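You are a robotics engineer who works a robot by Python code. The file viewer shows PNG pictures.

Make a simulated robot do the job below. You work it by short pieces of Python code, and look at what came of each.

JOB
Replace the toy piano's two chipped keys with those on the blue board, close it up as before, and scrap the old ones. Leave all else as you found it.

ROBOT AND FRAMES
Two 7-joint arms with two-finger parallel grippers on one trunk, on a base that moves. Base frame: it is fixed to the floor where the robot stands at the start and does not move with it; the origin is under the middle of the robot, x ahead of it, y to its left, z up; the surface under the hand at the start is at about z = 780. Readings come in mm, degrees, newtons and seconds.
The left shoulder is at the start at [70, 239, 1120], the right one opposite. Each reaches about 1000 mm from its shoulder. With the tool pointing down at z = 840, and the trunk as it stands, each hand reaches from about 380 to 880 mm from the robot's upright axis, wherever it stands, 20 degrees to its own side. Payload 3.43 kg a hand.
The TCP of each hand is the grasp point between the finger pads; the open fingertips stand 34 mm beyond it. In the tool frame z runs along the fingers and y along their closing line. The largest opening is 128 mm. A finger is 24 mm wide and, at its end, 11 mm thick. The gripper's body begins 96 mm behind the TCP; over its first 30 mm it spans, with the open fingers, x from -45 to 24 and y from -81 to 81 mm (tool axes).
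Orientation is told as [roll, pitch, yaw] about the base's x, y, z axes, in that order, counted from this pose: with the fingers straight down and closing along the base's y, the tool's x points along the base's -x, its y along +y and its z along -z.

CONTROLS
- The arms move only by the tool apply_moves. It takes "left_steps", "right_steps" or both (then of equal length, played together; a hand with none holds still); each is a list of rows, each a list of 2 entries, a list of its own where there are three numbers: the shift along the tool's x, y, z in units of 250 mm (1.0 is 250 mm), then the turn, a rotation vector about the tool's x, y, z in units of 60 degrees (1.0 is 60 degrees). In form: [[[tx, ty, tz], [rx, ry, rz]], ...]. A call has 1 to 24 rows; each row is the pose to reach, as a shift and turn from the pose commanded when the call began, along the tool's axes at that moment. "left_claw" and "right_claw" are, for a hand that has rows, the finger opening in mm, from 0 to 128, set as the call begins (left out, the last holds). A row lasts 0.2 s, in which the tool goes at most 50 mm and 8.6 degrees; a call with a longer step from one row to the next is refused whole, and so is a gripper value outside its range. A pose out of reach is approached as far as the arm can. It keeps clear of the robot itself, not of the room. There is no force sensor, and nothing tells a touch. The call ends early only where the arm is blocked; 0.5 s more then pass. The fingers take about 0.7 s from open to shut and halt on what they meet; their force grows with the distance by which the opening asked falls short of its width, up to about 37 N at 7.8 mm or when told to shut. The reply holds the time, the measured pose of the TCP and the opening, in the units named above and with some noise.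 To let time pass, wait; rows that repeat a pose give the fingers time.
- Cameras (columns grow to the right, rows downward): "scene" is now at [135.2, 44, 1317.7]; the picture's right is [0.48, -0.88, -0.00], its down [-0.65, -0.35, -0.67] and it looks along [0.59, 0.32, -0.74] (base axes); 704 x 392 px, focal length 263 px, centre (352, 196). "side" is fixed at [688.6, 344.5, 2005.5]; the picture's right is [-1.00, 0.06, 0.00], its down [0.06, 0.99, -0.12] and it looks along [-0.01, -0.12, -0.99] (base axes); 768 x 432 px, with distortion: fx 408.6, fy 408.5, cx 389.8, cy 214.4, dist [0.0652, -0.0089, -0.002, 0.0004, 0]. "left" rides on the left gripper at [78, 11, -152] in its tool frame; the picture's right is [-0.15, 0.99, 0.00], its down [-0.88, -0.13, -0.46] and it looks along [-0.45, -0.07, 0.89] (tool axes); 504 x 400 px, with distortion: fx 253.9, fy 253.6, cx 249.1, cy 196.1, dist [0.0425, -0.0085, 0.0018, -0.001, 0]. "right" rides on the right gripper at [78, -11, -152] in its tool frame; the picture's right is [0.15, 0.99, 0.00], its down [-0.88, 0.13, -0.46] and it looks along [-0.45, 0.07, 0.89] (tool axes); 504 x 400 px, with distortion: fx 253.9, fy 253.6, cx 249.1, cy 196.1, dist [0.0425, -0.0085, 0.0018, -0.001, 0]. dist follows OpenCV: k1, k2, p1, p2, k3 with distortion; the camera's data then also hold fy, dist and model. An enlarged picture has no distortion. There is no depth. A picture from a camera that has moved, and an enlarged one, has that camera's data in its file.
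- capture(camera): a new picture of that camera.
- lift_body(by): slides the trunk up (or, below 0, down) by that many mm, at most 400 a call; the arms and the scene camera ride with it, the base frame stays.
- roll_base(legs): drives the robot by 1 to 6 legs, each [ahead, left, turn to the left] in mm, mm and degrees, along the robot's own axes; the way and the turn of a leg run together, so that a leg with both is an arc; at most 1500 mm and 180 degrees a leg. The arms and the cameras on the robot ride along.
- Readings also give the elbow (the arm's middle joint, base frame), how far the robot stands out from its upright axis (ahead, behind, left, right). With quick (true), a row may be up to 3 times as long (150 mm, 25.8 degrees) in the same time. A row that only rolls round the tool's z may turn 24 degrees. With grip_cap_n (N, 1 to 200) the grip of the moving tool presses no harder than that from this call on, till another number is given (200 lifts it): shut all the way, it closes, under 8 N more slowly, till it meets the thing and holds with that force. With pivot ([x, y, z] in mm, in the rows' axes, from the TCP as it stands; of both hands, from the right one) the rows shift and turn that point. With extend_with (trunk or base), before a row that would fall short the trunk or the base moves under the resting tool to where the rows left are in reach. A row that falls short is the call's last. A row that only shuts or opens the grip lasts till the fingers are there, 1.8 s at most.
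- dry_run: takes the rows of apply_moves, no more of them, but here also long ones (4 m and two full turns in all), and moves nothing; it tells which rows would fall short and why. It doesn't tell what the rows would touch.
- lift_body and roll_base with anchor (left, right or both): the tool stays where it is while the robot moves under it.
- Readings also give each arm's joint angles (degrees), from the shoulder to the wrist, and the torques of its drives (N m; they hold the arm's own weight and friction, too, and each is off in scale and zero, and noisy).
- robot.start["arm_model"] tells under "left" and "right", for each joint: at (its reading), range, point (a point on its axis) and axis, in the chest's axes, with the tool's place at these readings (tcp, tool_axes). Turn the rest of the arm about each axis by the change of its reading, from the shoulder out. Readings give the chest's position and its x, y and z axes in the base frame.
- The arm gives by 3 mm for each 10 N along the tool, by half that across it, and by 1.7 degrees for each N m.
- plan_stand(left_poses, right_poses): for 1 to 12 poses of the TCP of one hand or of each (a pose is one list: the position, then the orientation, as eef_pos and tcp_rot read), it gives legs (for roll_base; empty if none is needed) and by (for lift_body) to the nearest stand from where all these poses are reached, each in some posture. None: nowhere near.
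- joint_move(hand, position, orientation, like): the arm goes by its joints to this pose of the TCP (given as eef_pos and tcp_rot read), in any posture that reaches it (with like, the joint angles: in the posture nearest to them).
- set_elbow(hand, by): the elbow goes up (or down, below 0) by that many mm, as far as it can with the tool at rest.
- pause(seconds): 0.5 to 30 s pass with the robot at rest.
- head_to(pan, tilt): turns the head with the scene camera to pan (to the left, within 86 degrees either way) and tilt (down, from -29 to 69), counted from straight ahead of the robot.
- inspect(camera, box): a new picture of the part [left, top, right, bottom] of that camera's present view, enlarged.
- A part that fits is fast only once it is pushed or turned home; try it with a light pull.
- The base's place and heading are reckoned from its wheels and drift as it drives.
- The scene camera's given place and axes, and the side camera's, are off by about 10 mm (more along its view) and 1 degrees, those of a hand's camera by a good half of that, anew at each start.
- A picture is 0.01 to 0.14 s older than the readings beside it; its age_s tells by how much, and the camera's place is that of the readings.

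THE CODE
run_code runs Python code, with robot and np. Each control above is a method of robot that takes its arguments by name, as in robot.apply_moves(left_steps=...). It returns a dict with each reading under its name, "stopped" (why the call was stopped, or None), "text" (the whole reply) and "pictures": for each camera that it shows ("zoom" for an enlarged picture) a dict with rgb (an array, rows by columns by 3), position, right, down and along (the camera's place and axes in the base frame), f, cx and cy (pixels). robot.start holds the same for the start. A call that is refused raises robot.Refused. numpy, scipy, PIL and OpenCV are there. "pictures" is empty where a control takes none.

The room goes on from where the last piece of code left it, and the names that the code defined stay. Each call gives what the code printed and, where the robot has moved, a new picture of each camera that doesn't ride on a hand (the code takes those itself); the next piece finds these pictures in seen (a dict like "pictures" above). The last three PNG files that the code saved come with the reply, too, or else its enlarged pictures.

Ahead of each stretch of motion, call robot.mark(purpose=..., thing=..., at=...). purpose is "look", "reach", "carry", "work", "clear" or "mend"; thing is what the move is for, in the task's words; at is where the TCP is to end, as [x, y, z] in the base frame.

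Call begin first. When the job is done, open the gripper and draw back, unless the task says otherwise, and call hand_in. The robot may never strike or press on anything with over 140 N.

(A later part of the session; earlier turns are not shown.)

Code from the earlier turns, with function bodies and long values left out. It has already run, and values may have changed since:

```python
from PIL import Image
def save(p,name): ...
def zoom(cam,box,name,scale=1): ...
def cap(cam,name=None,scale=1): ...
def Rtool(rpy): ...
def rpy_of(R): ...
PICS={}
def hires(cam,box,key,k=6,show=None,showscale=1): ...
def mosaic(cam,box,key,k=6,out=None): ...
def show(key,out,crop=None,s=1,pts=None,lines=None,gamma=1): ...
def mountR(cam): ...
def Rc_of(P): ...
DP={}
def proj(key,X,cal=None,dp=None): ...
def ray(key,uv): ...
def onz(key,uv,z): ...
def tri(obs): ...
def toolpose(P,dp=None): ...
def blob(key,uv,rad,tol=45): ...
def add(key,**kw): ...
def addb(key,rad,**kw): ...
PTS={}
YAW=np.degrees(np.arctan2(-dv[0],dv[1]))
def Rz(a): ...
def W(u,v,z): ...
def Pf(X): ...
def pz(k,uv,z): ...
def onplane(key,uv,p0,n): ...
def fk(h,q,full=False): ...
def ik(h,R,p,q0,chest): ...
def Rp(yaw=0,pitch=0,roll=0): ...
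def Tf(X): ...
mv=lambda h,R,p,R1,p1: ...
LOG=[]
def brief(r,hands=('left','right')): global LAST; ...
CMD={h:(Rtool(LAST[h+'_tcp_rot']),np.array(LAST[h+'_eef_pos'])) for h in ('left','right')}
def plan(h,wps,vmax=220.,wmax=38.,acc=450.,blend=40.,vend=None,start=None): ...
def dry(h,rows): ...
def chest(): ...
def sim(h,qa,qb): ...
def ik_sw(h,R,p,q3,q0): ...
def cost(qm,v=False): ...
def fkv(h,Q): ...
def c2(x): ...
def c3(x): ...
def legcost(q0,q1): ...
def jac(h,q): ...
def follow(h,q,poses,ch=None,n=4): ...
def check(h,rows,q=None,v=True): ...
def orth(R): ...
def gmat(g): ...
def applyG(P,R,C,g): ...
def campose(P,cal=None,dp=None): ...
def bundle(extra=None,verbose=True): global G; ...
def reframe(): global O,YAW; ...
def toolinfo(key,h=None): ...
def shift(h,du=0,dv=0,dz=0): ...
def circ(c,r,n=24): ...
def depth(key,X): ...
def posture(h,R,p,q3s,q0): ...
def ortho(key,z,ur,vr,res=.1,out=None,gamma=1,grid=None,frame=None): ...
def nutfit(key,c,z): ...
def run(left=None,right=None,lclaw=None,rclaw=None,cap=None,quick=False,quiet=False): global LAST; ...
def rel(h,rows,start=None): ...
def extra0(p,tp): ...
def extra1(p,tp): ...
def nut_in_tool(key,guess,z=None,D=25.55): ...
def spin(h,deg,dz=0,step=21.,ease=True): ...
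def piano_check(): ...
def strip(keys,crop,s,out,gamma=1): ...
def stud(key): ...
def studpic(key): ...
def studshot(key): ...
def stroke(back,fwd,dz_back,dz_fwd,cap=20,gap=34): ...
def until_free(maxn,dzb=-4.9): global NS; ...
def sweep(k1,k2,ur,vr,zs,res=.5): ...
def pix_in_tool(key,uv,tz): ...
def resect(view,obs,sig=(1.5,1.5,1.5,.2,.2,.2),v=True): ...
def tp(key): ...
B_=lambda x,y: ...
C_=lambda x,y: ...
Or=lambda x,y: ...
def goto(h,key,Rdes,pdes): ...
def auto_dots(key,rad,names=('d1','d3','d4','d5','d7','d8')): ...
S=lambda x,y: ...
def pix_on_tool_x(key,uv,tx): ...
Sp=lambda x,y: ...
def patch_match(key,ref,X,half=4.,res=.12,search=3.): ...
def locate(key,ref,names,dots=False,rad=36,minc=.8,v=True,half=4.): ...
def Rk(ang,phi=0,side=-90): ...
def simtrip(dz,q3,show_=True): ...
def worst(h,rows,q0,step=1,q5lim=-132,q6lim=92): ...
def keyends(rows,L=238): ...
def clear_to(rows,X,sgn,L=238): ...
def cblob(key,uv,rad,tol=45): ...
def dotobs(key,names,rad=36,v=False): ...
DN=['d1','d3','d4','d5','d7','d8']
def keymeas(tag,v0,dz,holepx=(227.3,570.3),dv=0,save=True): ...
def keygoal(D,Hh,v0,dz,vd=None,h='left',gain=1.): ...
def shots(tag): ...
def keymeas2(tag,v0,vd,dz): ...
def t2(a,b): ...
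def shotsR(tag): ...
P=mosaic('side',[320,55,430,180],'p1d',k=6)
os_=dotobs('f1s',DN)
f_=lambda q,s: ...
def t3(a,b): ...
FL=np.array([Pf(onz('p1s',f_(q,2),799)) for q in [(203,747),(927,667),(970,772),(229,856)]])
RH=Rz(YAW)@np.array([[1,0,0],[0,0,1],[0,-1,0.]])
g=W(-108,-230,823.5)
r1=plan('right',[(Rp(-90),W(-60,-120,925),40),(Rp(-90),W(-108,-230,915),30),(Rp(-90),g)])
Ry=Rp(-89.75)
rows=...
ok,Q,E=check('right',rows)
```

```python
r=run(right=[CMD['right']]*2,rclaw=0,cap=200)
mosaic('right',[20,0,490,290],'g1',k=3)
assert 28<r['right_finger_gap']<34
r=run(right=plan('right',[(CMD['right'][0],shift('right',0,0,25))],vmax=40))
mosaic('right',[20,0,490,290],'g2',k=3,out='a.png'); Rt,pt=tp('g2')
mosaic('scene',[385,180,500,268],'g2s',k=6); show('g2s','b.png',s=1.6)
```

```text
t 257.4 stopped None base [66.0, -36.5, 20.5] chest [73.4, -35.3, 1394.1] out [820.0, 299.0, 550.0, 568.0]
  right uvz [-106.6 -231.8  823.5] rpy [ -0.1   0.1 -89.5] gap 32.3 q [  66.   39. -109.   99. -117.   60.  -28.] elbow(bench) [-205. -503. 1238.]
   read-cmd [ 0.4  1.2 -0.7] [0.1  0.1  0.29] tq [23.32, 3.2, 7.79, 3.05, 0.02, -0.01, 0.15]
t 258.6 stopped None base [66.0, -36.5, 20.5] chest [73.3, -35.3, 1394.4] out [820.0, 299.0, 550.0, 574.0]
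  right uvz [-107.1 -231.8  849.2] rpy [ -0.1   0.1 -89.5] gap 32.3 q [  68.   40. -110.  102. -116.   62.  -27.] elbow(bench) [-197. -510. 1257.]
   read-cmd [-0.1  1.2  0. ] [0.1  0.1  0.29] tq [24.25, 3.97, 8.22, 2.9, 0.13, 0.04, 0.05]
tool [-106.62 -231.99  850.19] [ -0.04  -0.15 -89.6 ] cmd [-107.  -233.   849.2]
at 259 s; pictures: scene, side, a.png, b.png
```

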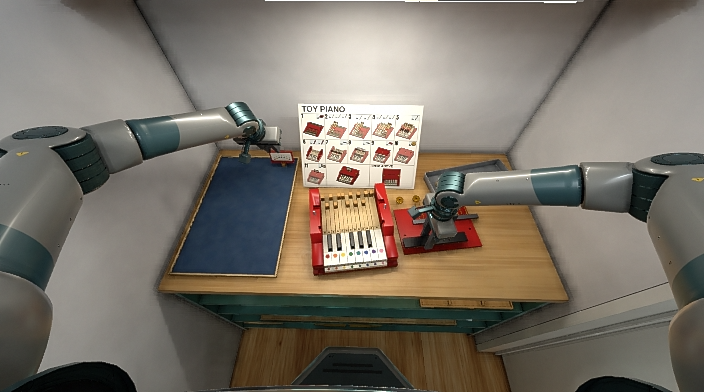

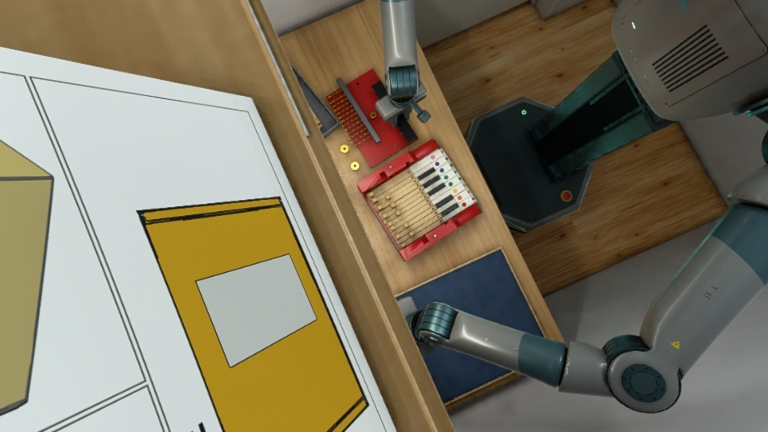

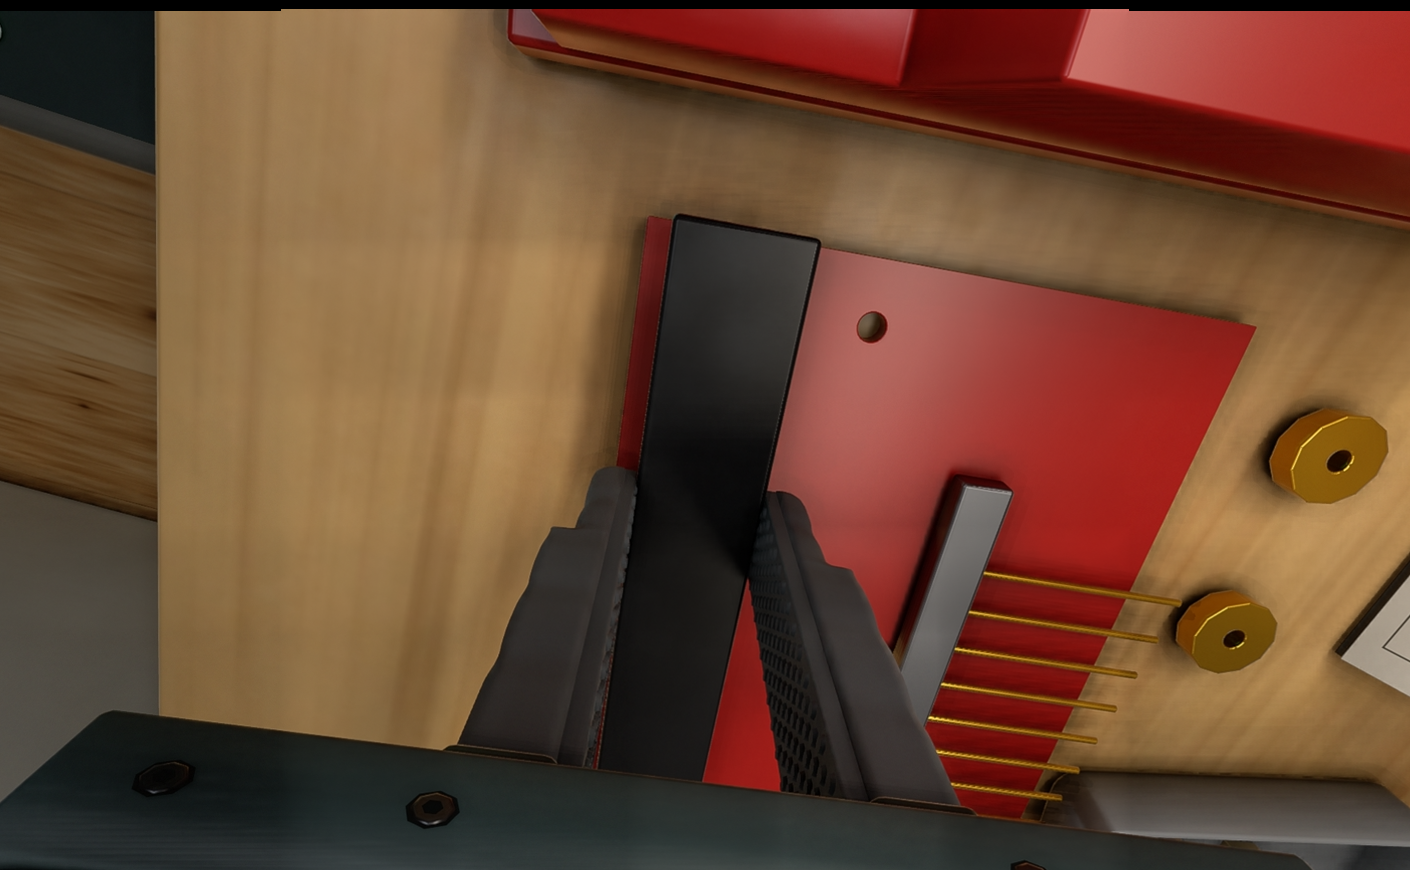

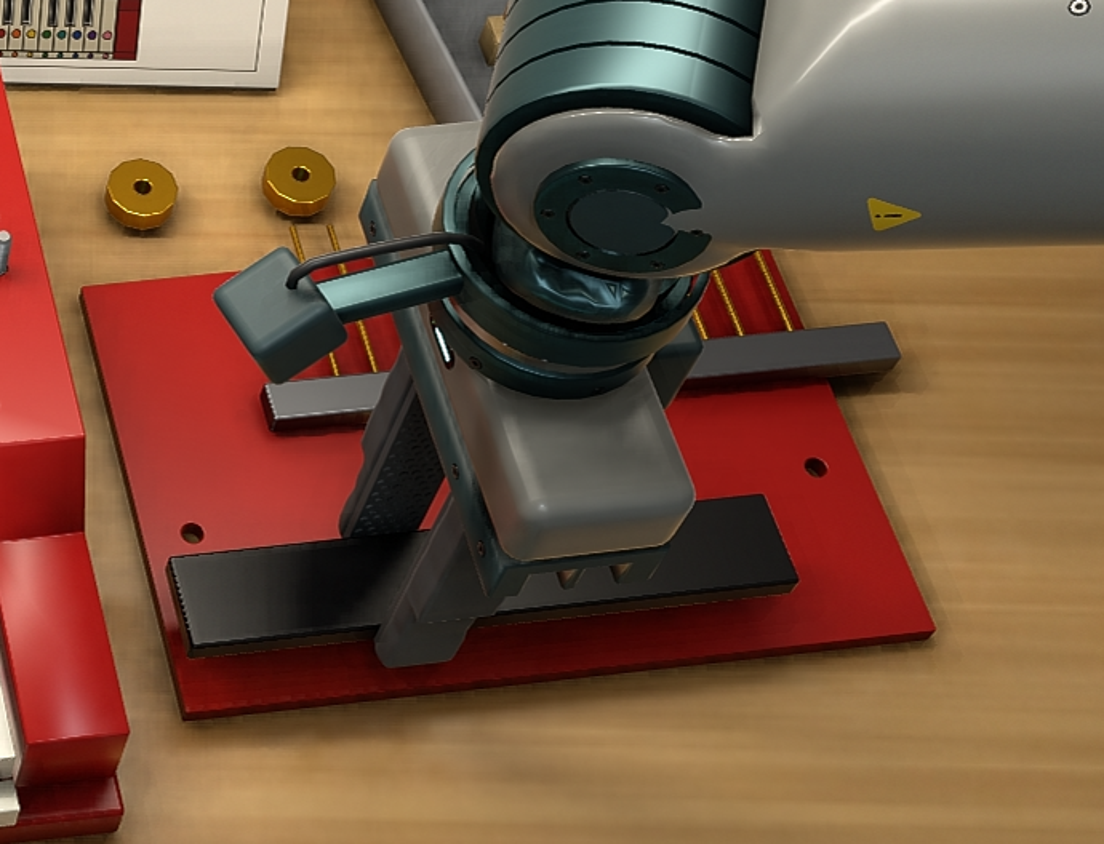

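```python
pres=W(-10,-50,990)
Rr=plan('right',[(CMD['right'][0],W(-107,-236,935),30),(RH,pres)],vmax=160,acc=300)
BP=np.array([[x,y,z] for x in np.linspace(-129,75,13) for y in (-16,16) for z in (25,35)])
BODY=np.array([[x,y,z] for x in (-45,24) for y in (-81,81) for z in (-96,-126)]+[[100,-11,-150]])
for R,p in Rr[1::2]:
    X=Pf(p+BP@R.T); B=Pf(p+BODY@R.T); over=lambda X:X[(X[:,1]>-140)&(X[:,0]>-180)]
    print(Pf(p).round(),'board z',X[:,2].min().round(),X[:,2].max().round(),'over piano',over(X)[:,2].min().round() if len(over(X)) else None,'body z',B[:,2].min().round())
L=plan('left',[(Rp(-4,15),W(140,170,1030),80),(Rp(0),W(-50,-18,1085),15),(Rp(0),W(-50,-18,1066),0,60)],vmax=150)
print(len(Rr),len(L)); okR=check('right',Rr)[0]; okL,Q,E=check('left',L); dry('right',Rr); dry('left',L); print(okR,okL,Q[::3].round())
worst('left',L[:8],LAST['left_joint angles'],step=2)
```

```text
[-107. -234.  872.] board z 837.0 847.0 over piano None body z 968.0
[-105. -232.  928.] board z 890.0 905.0 over piano None body z 1021.0
[ -94. -210.  943.] board z 886.0 932.0 over piano 917.0 body z 1015.0
[ -82. -188.  949.] board z 880.0 951.0 over piano 927.0 body z 997.0
[ -70. -165.  956.] board z 879.0 968.0 over piano 927.0 body z 977.0
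[ -58. -142.  963.] board z 886.0 982.0 over piano 926.0 body z 956.0
[ -46. -119.  970.] board z 899.0 993.0 over piano 915.0 body z 938.0
[-34. -96. 976.] board z 919.0 1001.0 over piano 919.0 body z 923.0
[-22. -73. 983.] board z 944.0 1005.0 over piano 944.0 body z 913.0
[-12. -53. 989.] board z 970.0 1006.0 over piano 970.0 body z 909.0
21 17
right 21 rows; end q [ 46.  30. -74.  65. -20.  64. -25.] margins [ 95.  53.  38.  36.  49.  43. 136.] elbow b -530.0 -445.0 zmin 1133.0 end elbow [-232. -445. 1133.]
left 17 rows; end q [  79.   16.  -90.  101. -101.   89.  -87.] margins [90. 39. 53. 42. 39. 25. 45.] elbow b 308.0 452.0 zmin 1274.0 end elbow [-106.  308. 1315.]
right 21 every row is in reach
left 17 every row is in reach
True True [[  71.   37.  -94.   75. -125.   50. -127.]
 [  76.   36.  -94.   85. -119.   65. -121.]
 [  79.   33.  -93.   93. -112.   76. -113.]
 [  80.   28.  -92.   98. -108.   83. -103.]
 [  80.   22.  -90.  101. -103.   88.  -93.]
 [  80.   16.  -90.  102. -100.   89.  -87.]]
[234. 242. 952.] eq [ -80. -130.   57.  451.    0. -133.] max b 453.0
[198. 214. 982.] eq [ -70. -131.   72.  444.    0. -133.] max b 453.0
[ 158.  182. 1012.] eq [ -65. -129.   84.  430.    0. -129.] max b 446.0
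[ 117.  146. 1035.] eq [ -70. -123.   90.  420.    0. -120.] max b 431.0
at 259 s; pictures: scene, side
```

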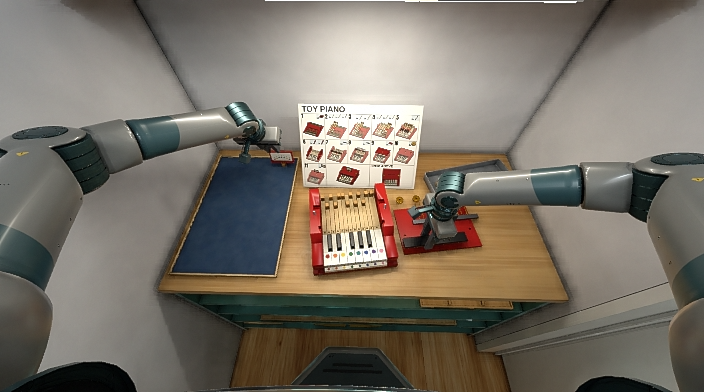

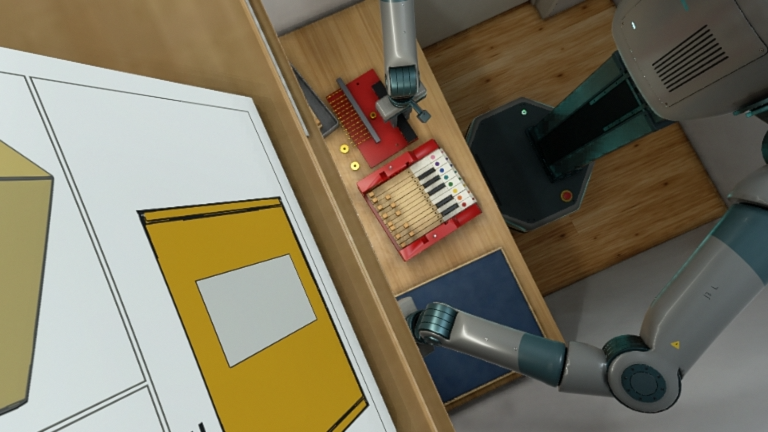

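```python
robot.mark(purpose='mend',thing='fallboard: turn it upright and pass it to the left hand',at=pres.round().tolist())
r=run(left=[CMD['left']]*7+L,right=Rr)
mosaic('left',[20,0,490,290],'h0',k=3,out='a.png'); tp('h0')
mosaic('right',[20,0,490,290],'h0r',k=3,out='b.png'); tp('h0r')
mosaic('scene',[290,110,430,270],'h0s',k=6); show('h0s','c.png',s=1.2)
```

```text
t 264.6 stopped None base [66.0, -36.5, 20.5] chest [74.0, -36.2, 1396.0] out [709.0, 299.0, 385.0, 512.0]
  left uvz [ -52.2  -16.1 1066.3] rpy [ 0.  -0.3  0.1] gap 22.1 q [  79.   16.  -90.  103. -102.   89.  -85.] elbow(bench) [-106.  308. 1314.]
  right uvz [-10.1 -47.2 989.4] rpy [ -89.9    0.  -180. ] gap 32.3 q [ 46.  30. -74.  67. -21.  62. -25.] elbow(bench) [-233. -448. 1136.]
   read-cmd [-2.2  1.9  0.3] [ 0.   -0.3   0.14] tq [25.45, -0.17, 6.35, 2.1, -0.23, -0.01, 0.03]
   read-cmd [-0.1  2.8 -0.6] [-0.1  -0.    0.04] tq [24.93, 4.52, 7.68, 4.46, 1.0, 0.4, 0.11]
tool [ -52.65  -16.19 1068.44] [-0.06 -0.31  0.17] cmd [ -50.  -18. 1066.]
tool [-11.02 -47.09 990.47] [ -89.85   -0.04 -179.8 ] cmd [-10. -50. 990.]
at 265 s; pictures: scene, side, a.png, b.png, c.png
```

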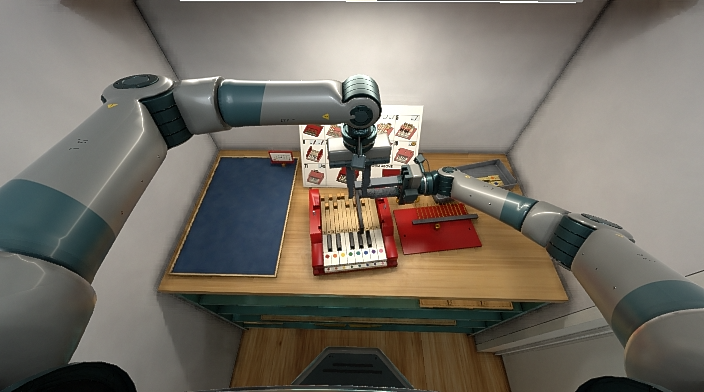

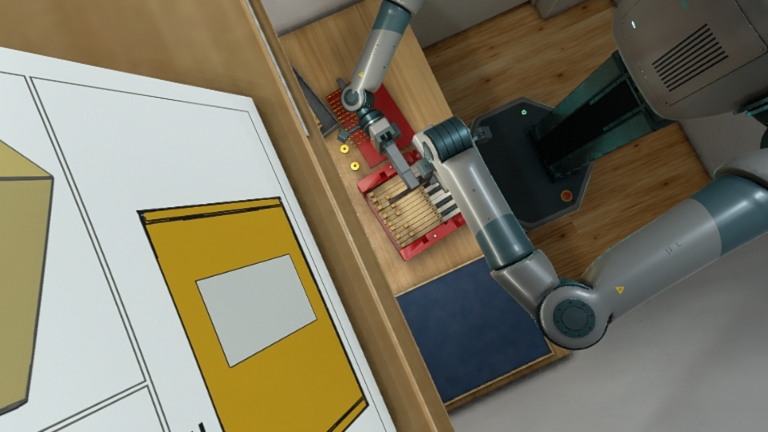

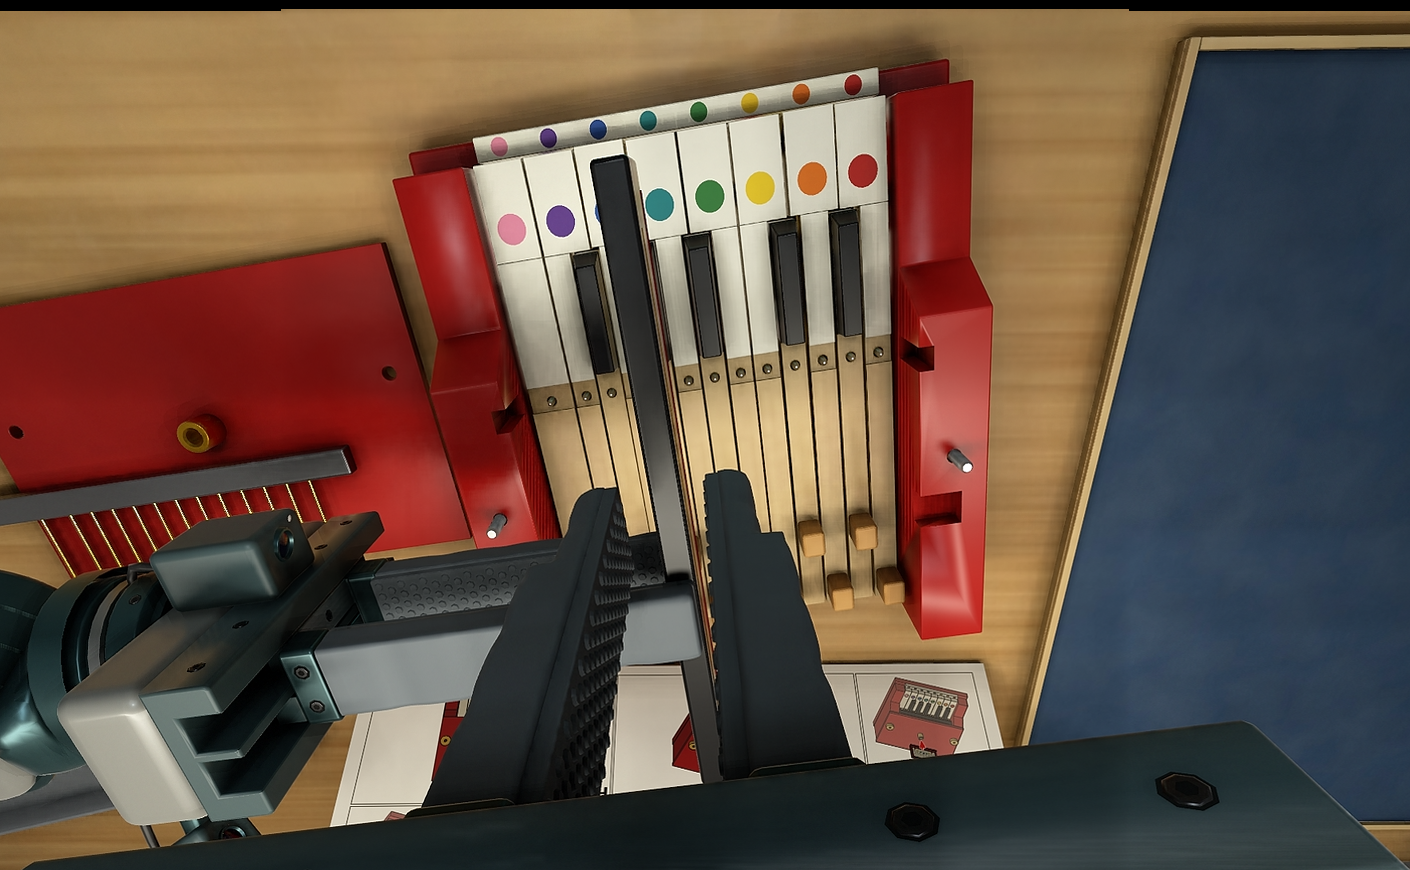

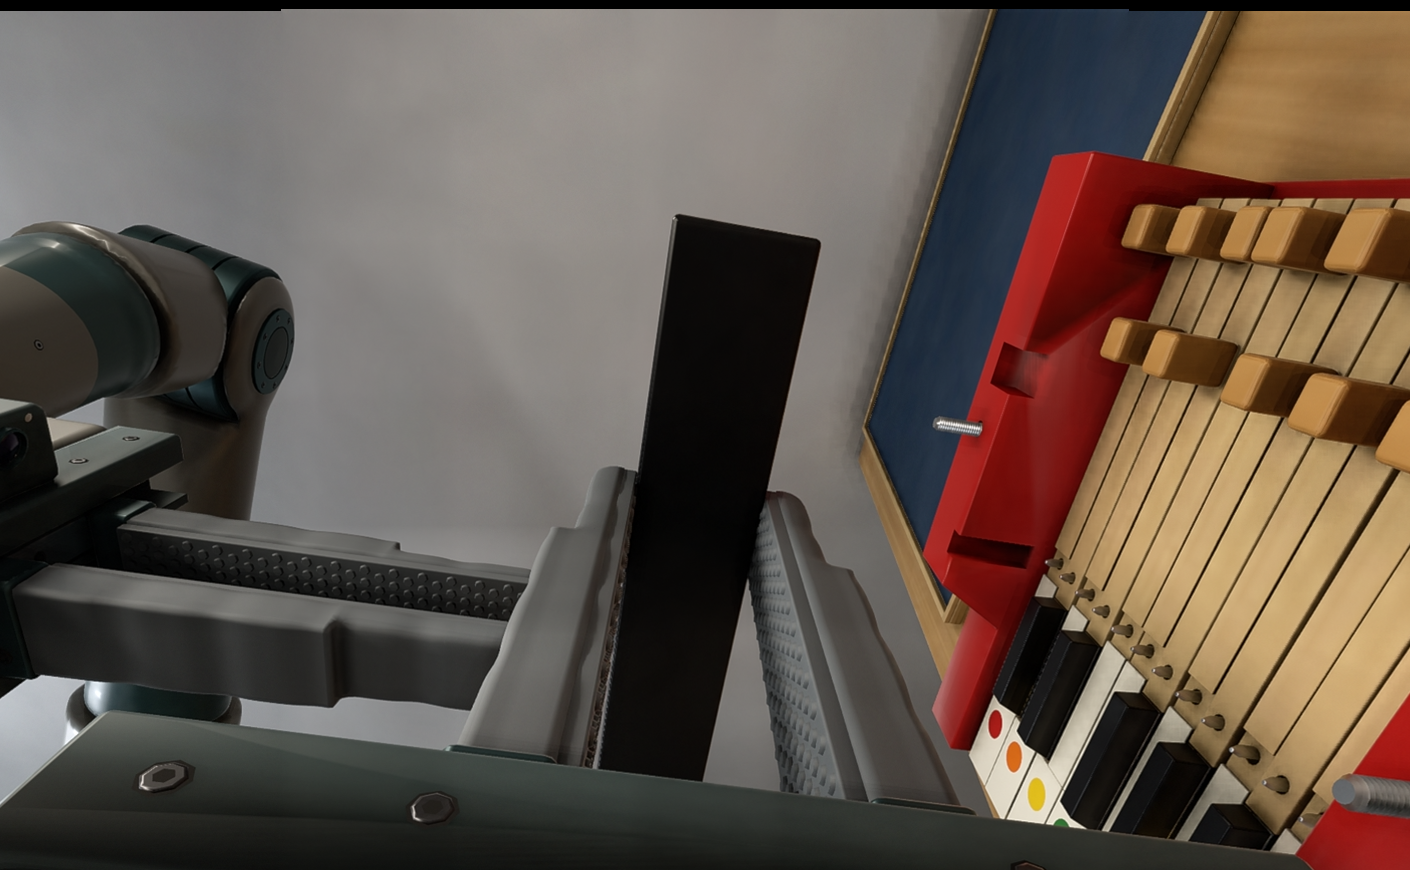

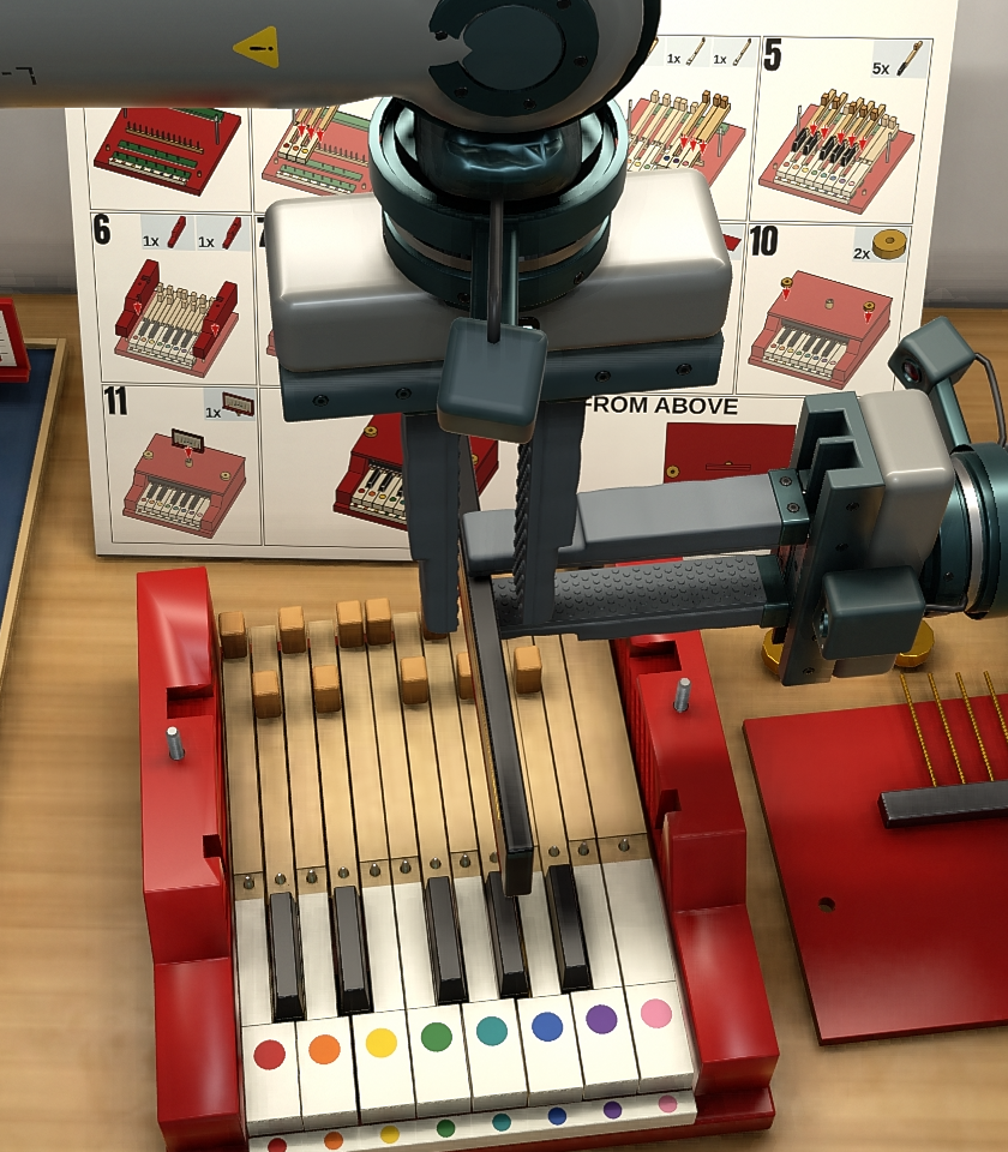

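```python
for q in [(608.5,160),(645,385),(676,570),(711,775)]: print(pix_in_tool('h0',q,61.8).round(2))
print('edges',pix_in_tool('h0',(591,162),61.8).round(2),pix_in_tool('h0',(626.5,157),61.8).round(2))
print('right finger near edge',pix_in_tool('h0',(660,588),61.8-8).round(1))
mosaic('left',[195,45,275,200],'h0z',k=6); show('h0z','a.png',s=1.5,gamma=.7)
show('p0s','b.png',crop=(80,300,500,410),s=3,gamma=.7)
```

```text
[87.79 -1.24 61.8 ]
[31.34 -1.95 61.8 ]
[-27.71  -2.37  61.8 ]
[-112.71   -2.74   61.8 ]
edges [88.02 -5.68 61.8 ] [87.76  3.35 61.8 ]
right finger near edge [-29.3  -7.6  53.8]
at 265 s; pictures: a.png, b.png
```

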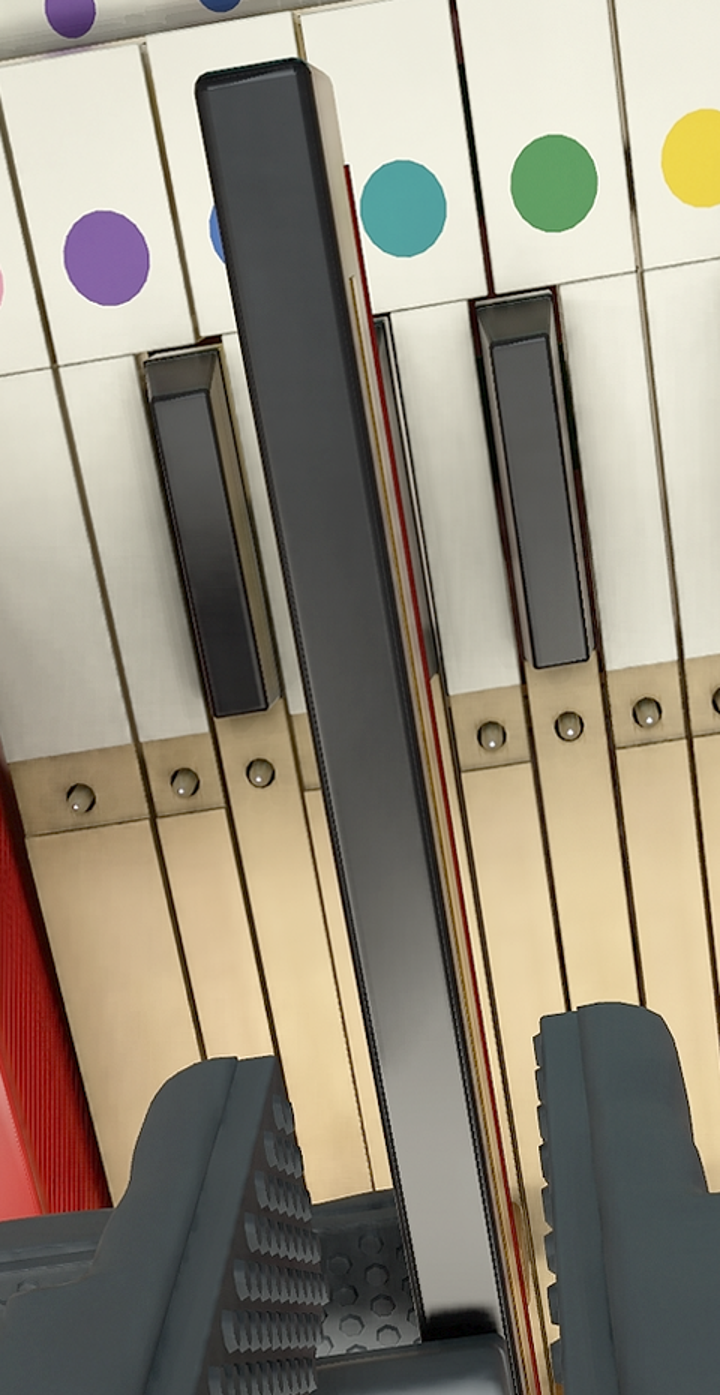

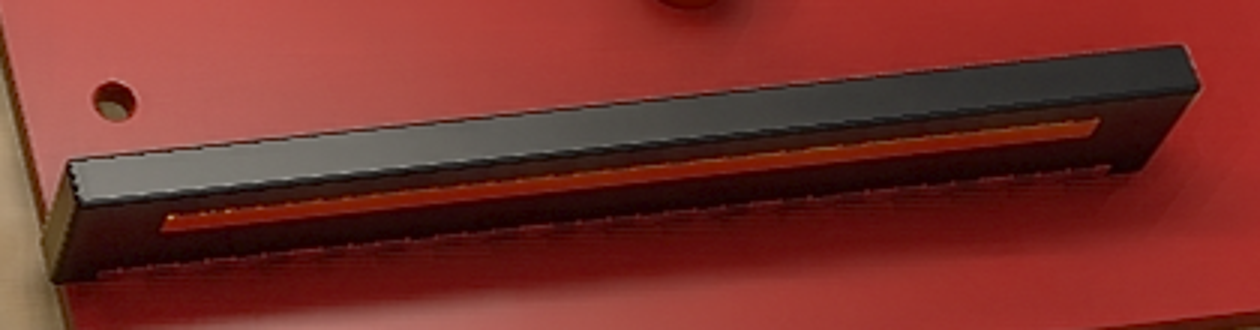

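```python
Rg=Rp(-0.4,-0.25); pg=shift('left',0.3,-1.6,-46)
r=run(left=plan('left',[(Rg,pg+[0,0,30],5),(Rg,pg)],vmax=70))
mosaic('left',[20,0,490,290],'h1',k=3,out='a.png'); Rt,pt=tp('h1')
zt=Pf(pt)[2]-1006.6; print(zt)
def edge_scan(key,rows_,x0,x1,thr=None):
    a=PICS[key]['rgb'].astype(float).sum(2)
    for y in rows_: print(y,a[y,x0:x1:3].astype(int).tolist())
mosaic('left',[195,20,275,200],'h1z',k=6); show('h1z','b.png',s=1.2,gamma=.7)
```

```text
t 266.2 stopped None base [66.0, -36.5, 20.5] chest [73.9, -36.2, 1396.0] out [709.0, 299.0, 383.0, 512.0]
  left uvz [ -52.1  -19.  1020.2] rpy [ 0.2  0.5 -0.5] gap 22.1 q [  76.   16.  -92.  100. -105.   86.  -87.] elbow(bench) [-110.  304. 1288.]
   read-cmd [-2.4  0.6  0.2] [ 0.2   0.25 -0.06] tq [24.96, -0.68, 6.16, 2.22, -0.35, 0.02, 0.18]
tool [ -52.01  -18.58 1021.01] [ 0.21  0.26 -0.39] cmd [ -49.7  -19.6 1020. ]
14.410384410138022
at 266 s; pictures: scene, side, a.png, b.png
```

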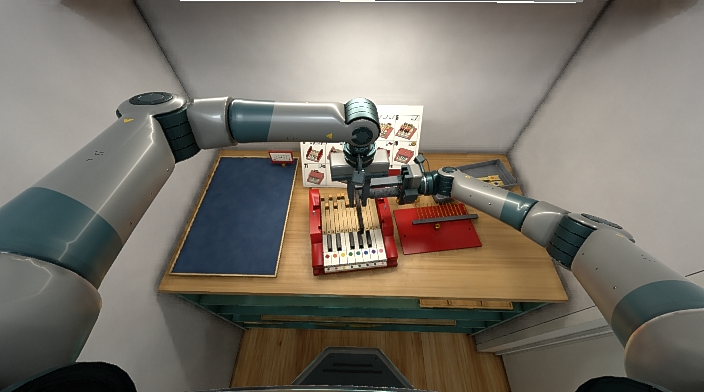

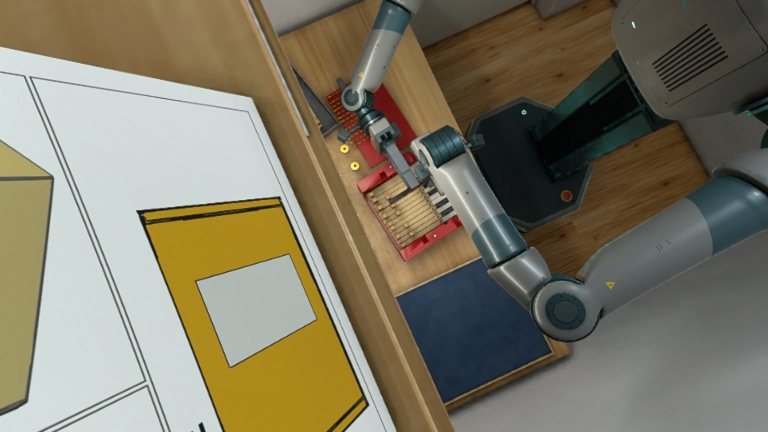

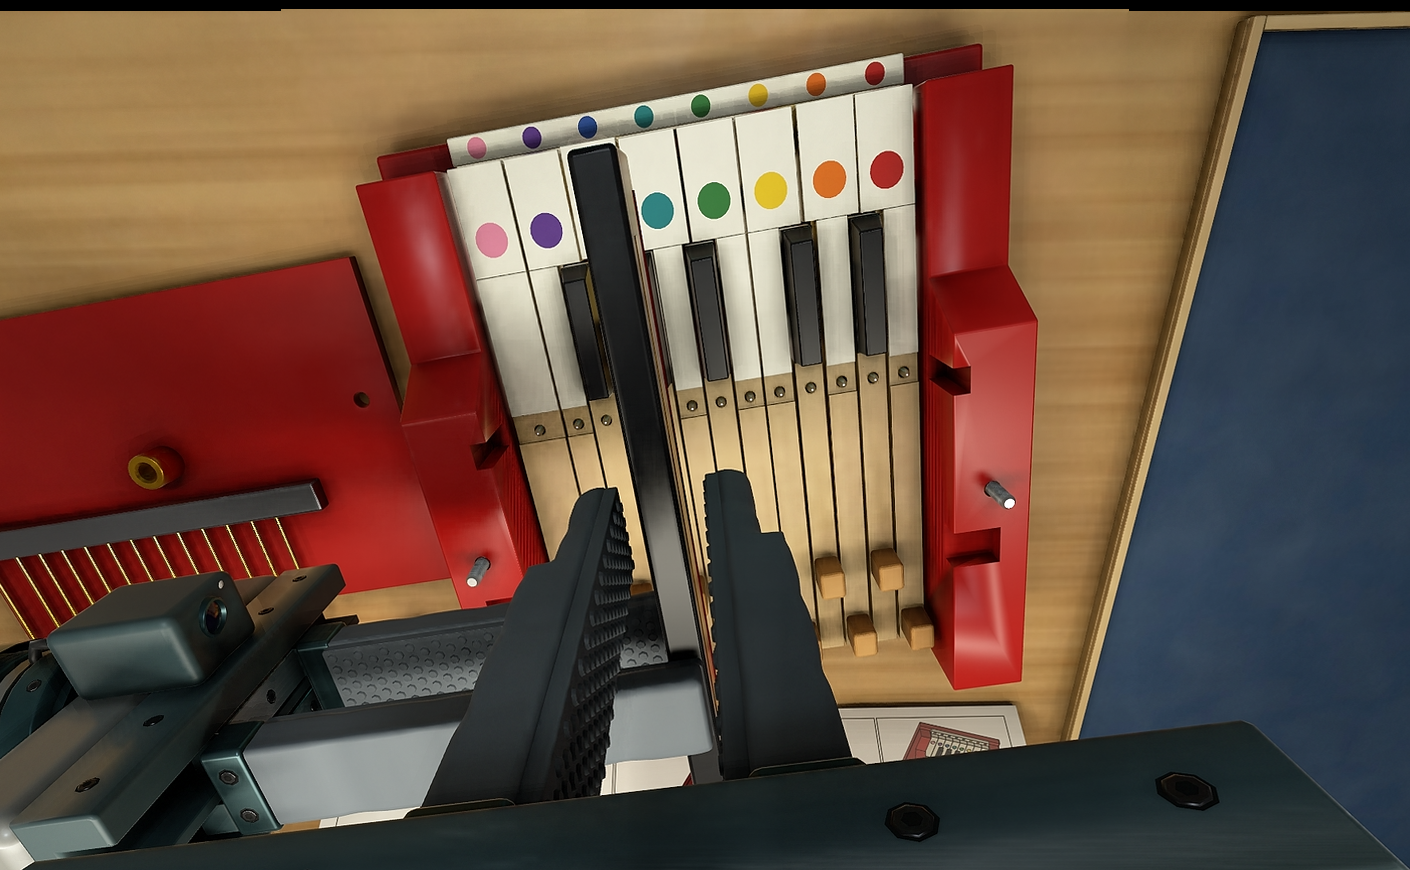

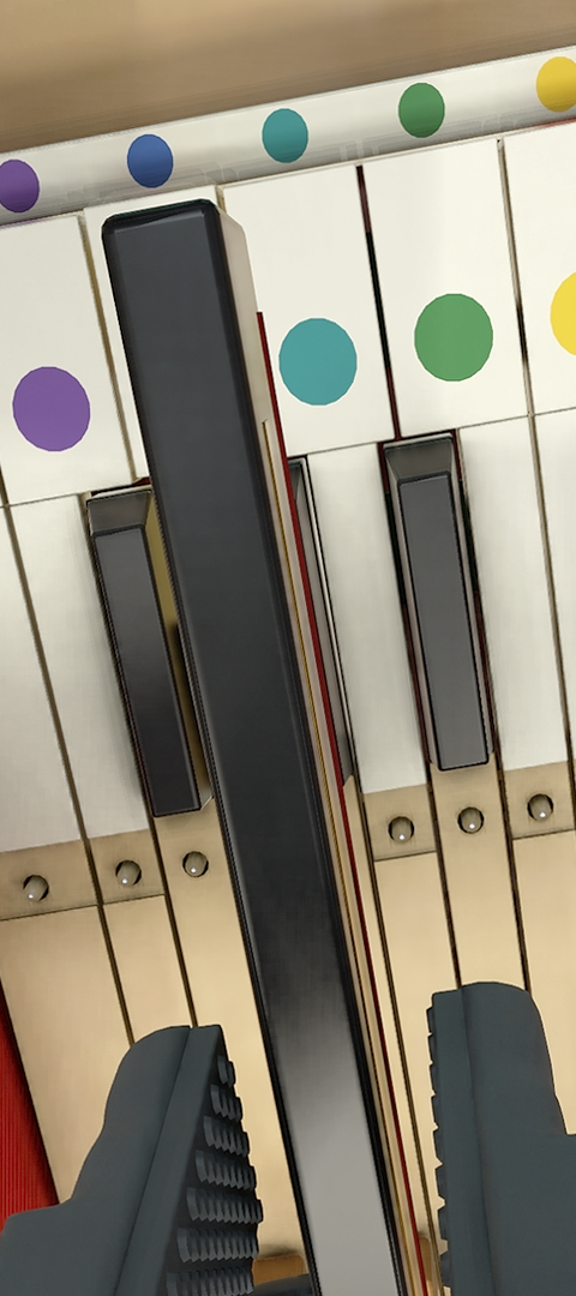

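```python
r=run(left=[CMD['left']]*2,lclaw=0,cap=200)
print(r['right_finger_gap'],r['right_joint torques'])
mosaic('left',[20,0,490,290],'h2',k=3,out='a.png')
for q in [(593,149),(684,650)]: print(pix_in_tool('h2',q,14.6).round(2))
```

```text
t 267.0 stopped None base [66.0, -36.5, 20.5] chest [73.9, -36.3, 1396.0] out [709.0, 299.0, 382.0, 512.0]
  left uvz [ -52.1  -19.5 1020.4] rpy [ 0.2  0.5 -0.2] gap 9.2 q [  75.   16.  -92.  100. -105.   86.  -87.] elbow(bench) [-110.  304. 1288.]
   read-cmd [-2.4  0.1  0.4] [0.2  0.25 0.24] tq [24.7, 0.12, 7.35, 2.18, -0.38, -0.47, -0.06]
32.3 [24.89, 4.0, 7.3, 5.22, 1.01, 0.7, 0.08]
[87.57 -0.06 14.6 ]
[-28.96   0.11  14.6 ]
at 267 s; pictures: scene, side, a.png
```

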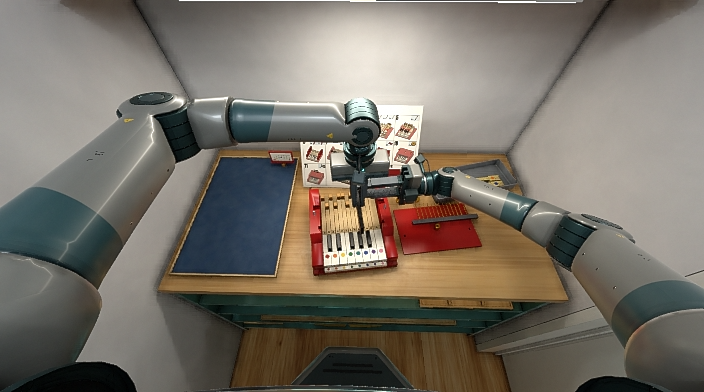

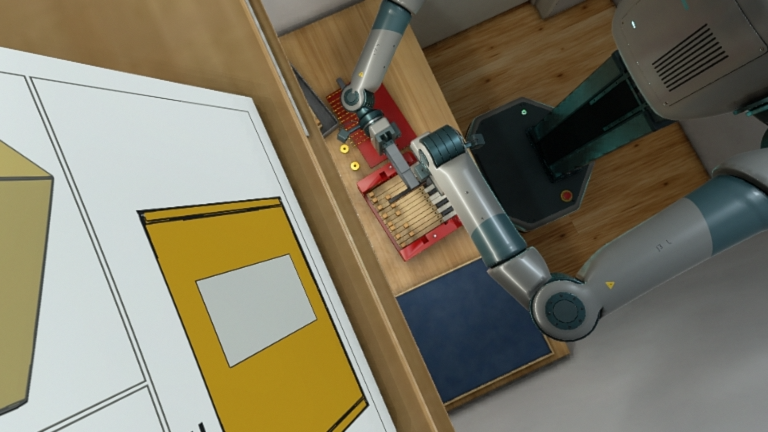

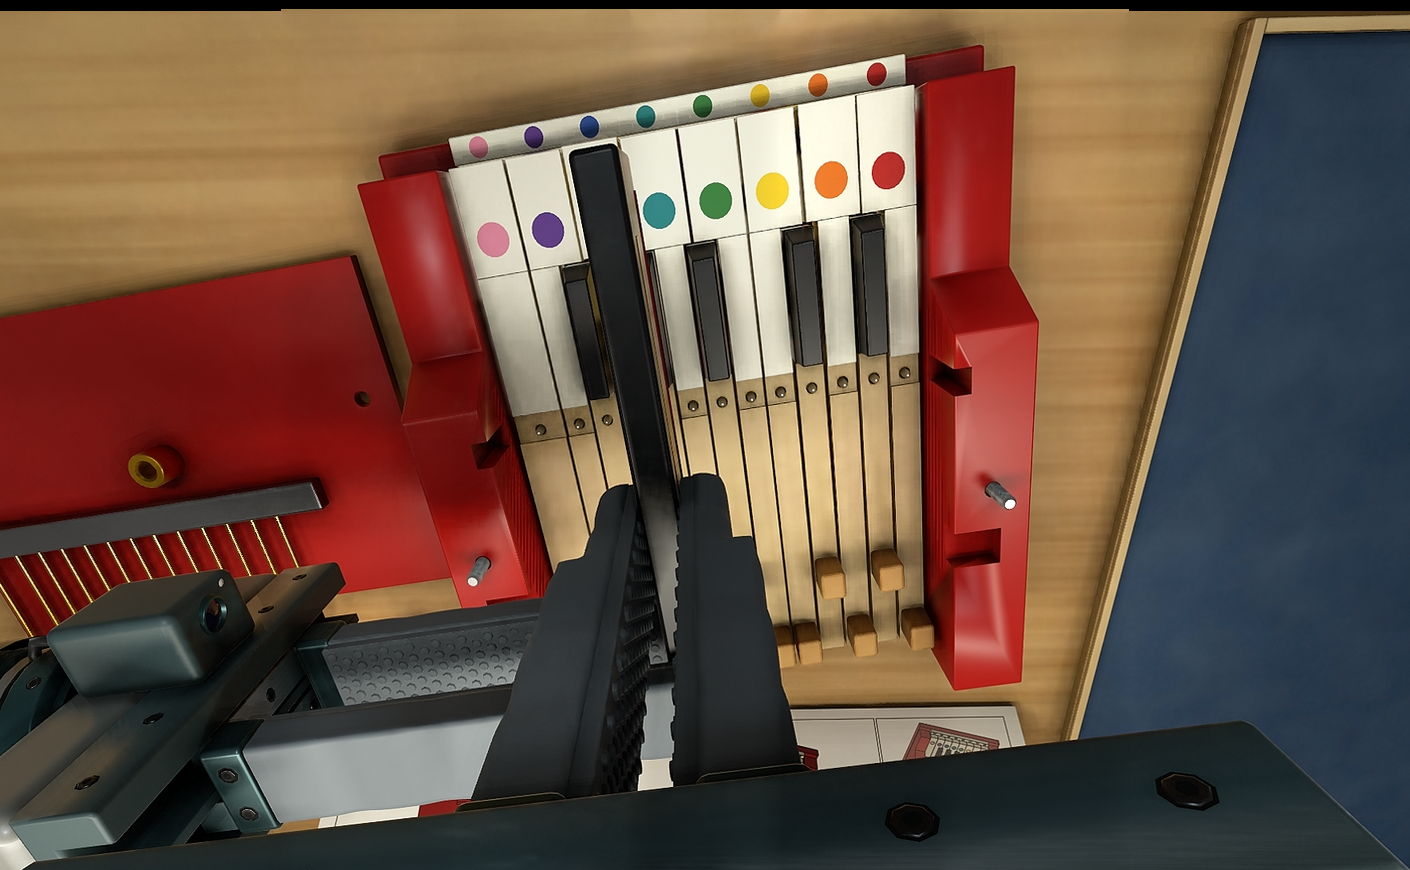

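```python
robot.mark(purpose='clear',thing='fallboard, passed to the left hand',at=W(-22,-329,870).round().tolist())
r=run(right=[CMD['right']],rclaw=44)
mosaic('left',[180,20,280,120],'h3z',k=3); 
a=PICS['h3z']['rgb'].astype(int); b=PICS['h2']['rgb'][60:360,480:780].astype(int); print('left gap',r['left_finger_gap'],'dark px',(a.sum(2)<130).sum(),(b.sum(2)<130).sum())
Image.fromarray(np.hstack([a,b]).astype(np.uint8)).save('a.png')
Rr=plan('right',[(RH,W(-10,-125,992),25),(Rp(-90.1),W(-21,-325,935),35),(Rp(-90.1),W(-21,-330,870))])
L=plan('left',[(Rp(89.8,-0.2),W(-45.7,-13.5,960),14),(Rp(89.8,-0.2),W(-45.7,-13.5,921),0,50)],vmax=100)
okR,Q,E=check('right',Rr); okL,Q,E=check('left',L); dry('right',Rr); dry('left',L); print(okR,okL)
for R,p in Rr[1::2]:
    B=Pf(p+BODY@R.T); print(Pf(p).round(),'tip',Pf(p+R[:,2]*34).round(),'body z',B[:,2].min().round(),'vmax',B[:,1].max().round())
```

```text
t 267.6 stopped None base [66.0, -36.5, 20.5] chest [73.9, -36.3, 1396.0] out [708.0, 299.0, 382.0, 512.0]
  right uvz [-10.1 -48.4 991.6] rpy [-90.   -0.1 179.9] gap 44.3 q [ 46.  30. -74.  67. -20.  62. -25.] elbow(bench) [-237. -447. 1134.]
   read-cmd [-0.1  1.6  1.6] [ 0.    0.1  -0.06] tq [24.15, 5.15, 7.47, 4.37, 0.98, 0.53, 0.12]
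left gap 9.2 dark px 15484 15503
right 21 rows; end q [  70.   42. -103.   83. -103.   62.  -51.] margins [ 96.  53.  44.  52.  61.  31. 121.] elbow b -532.0 -448.0 zmin 1134.0 end elbow [-200. -521. 1270.]
left 17 rows; end q [  61.   15.  -87.   92. -118.   86.   -6.] margins [95. 38. 55. 45. 46. 26. 86.] elbow b 300.0 305.0 zmin 1194.0 end elbow [-149.  300. 1194.]
right 21 every row is in reach
left 17 every row is in reach
True True
[-10. -86. 991.] tip [-10. -52. 991.] body z 910.0 vmax -182.0
[ -11. -141.  987.] tip [ -14. -107.  984.] body z 913.0 vmax -226.0
[ -12. -166.  980.] tip [ -19. -134.  971.] body z 921.0 vmax -233.0
[ -14. -191.  973.] tip [ -24. -163.  958.] body z 934.0 vmax -238.0
[ -15. -217.  966.] tip [ -26. -192.  945.] body z 952.0 vmax -244.0
[ -16. -242.  959.] tip [ -27. -223.  933.] body z 972.0 vmax -246.0
[ -18. -267.  952.] tip [ -27. -254.  922.] body z 992.0 vmax -234.0
[ -19. -292.  944.] tip [ -25. -285.  912.] body z 1012.0 vmax -226.0
[ -21. -318.  933.] tip [ -22. -316.  899.] body z 1023.0 vmax -224.0
[ -21. -329.  879.] tip [ -21. -329.  845.] body z 975.0 vmax -229.0
at 268 s; pictures: scene, side, a.png
```

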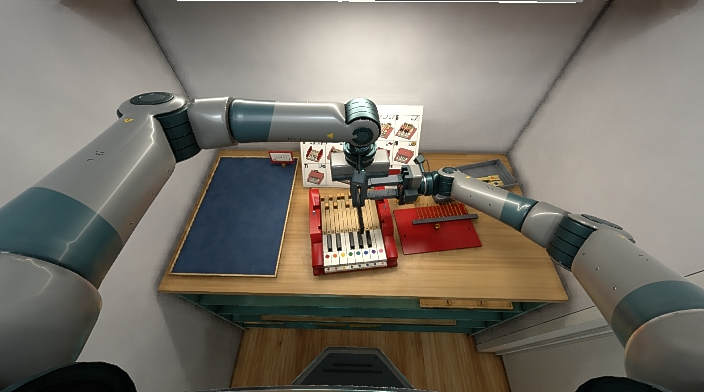

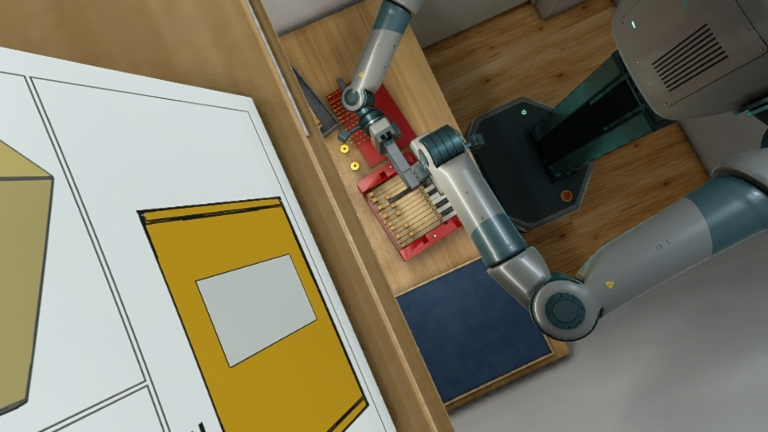

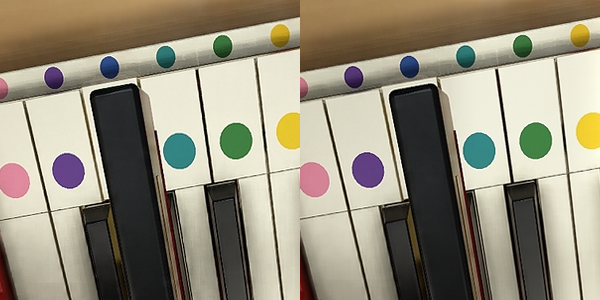

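```python
robot.mark(purpose='carry',thing='fallboard into its slots',at=W(-48,-13,884).round().tolist())
r=run(left=[CMD['left']]*5+L,right=Rr)
shots('h4'); PICS['h4d']['view']='sd'
show('h4','a.png'); show('h4s','b.png',s=1.7); show('h4d','c.png',s=1.4)
```

```text
t 272.4 stopped None base [66.0, -36.5, 20.5] chest [73.3, -35.6, 1395.7] out [680.0, 299.0, 385.0, 587.0]
  left uvz [-47.8 -12.1 921.7] rpy [ 0.2  0.  89.5] gap 9.2 q [  61.   16.  -87.   93. -118.   86.   -4.] elbow(bench) [-151.  306. 1195.]
  right uvz [ -20.2 -327.4  872.4] rpy [  0.1   0.1 -90.1] gap 44.3 q [  70.   42. -103.   85. -104.   62.  -50.] elbow(bench) [-203. -523. 1274.]
   read-cmd [-2.1  1.4  0.7] [ 0.2   0.2  -0.26] tq [23.57, 0.03, 5.74, 4.51, -0.52, -0.19, -0.04]
   read-cmd [0.8 2.6 2.4] [ 0.1  -0.1   0.04] tq [25.28, 4.48, 8.34, 1.51, -0.02, -0.16, 0.15]
at 272 s; pictures: scene, side, a.png, b.png, c.png
```

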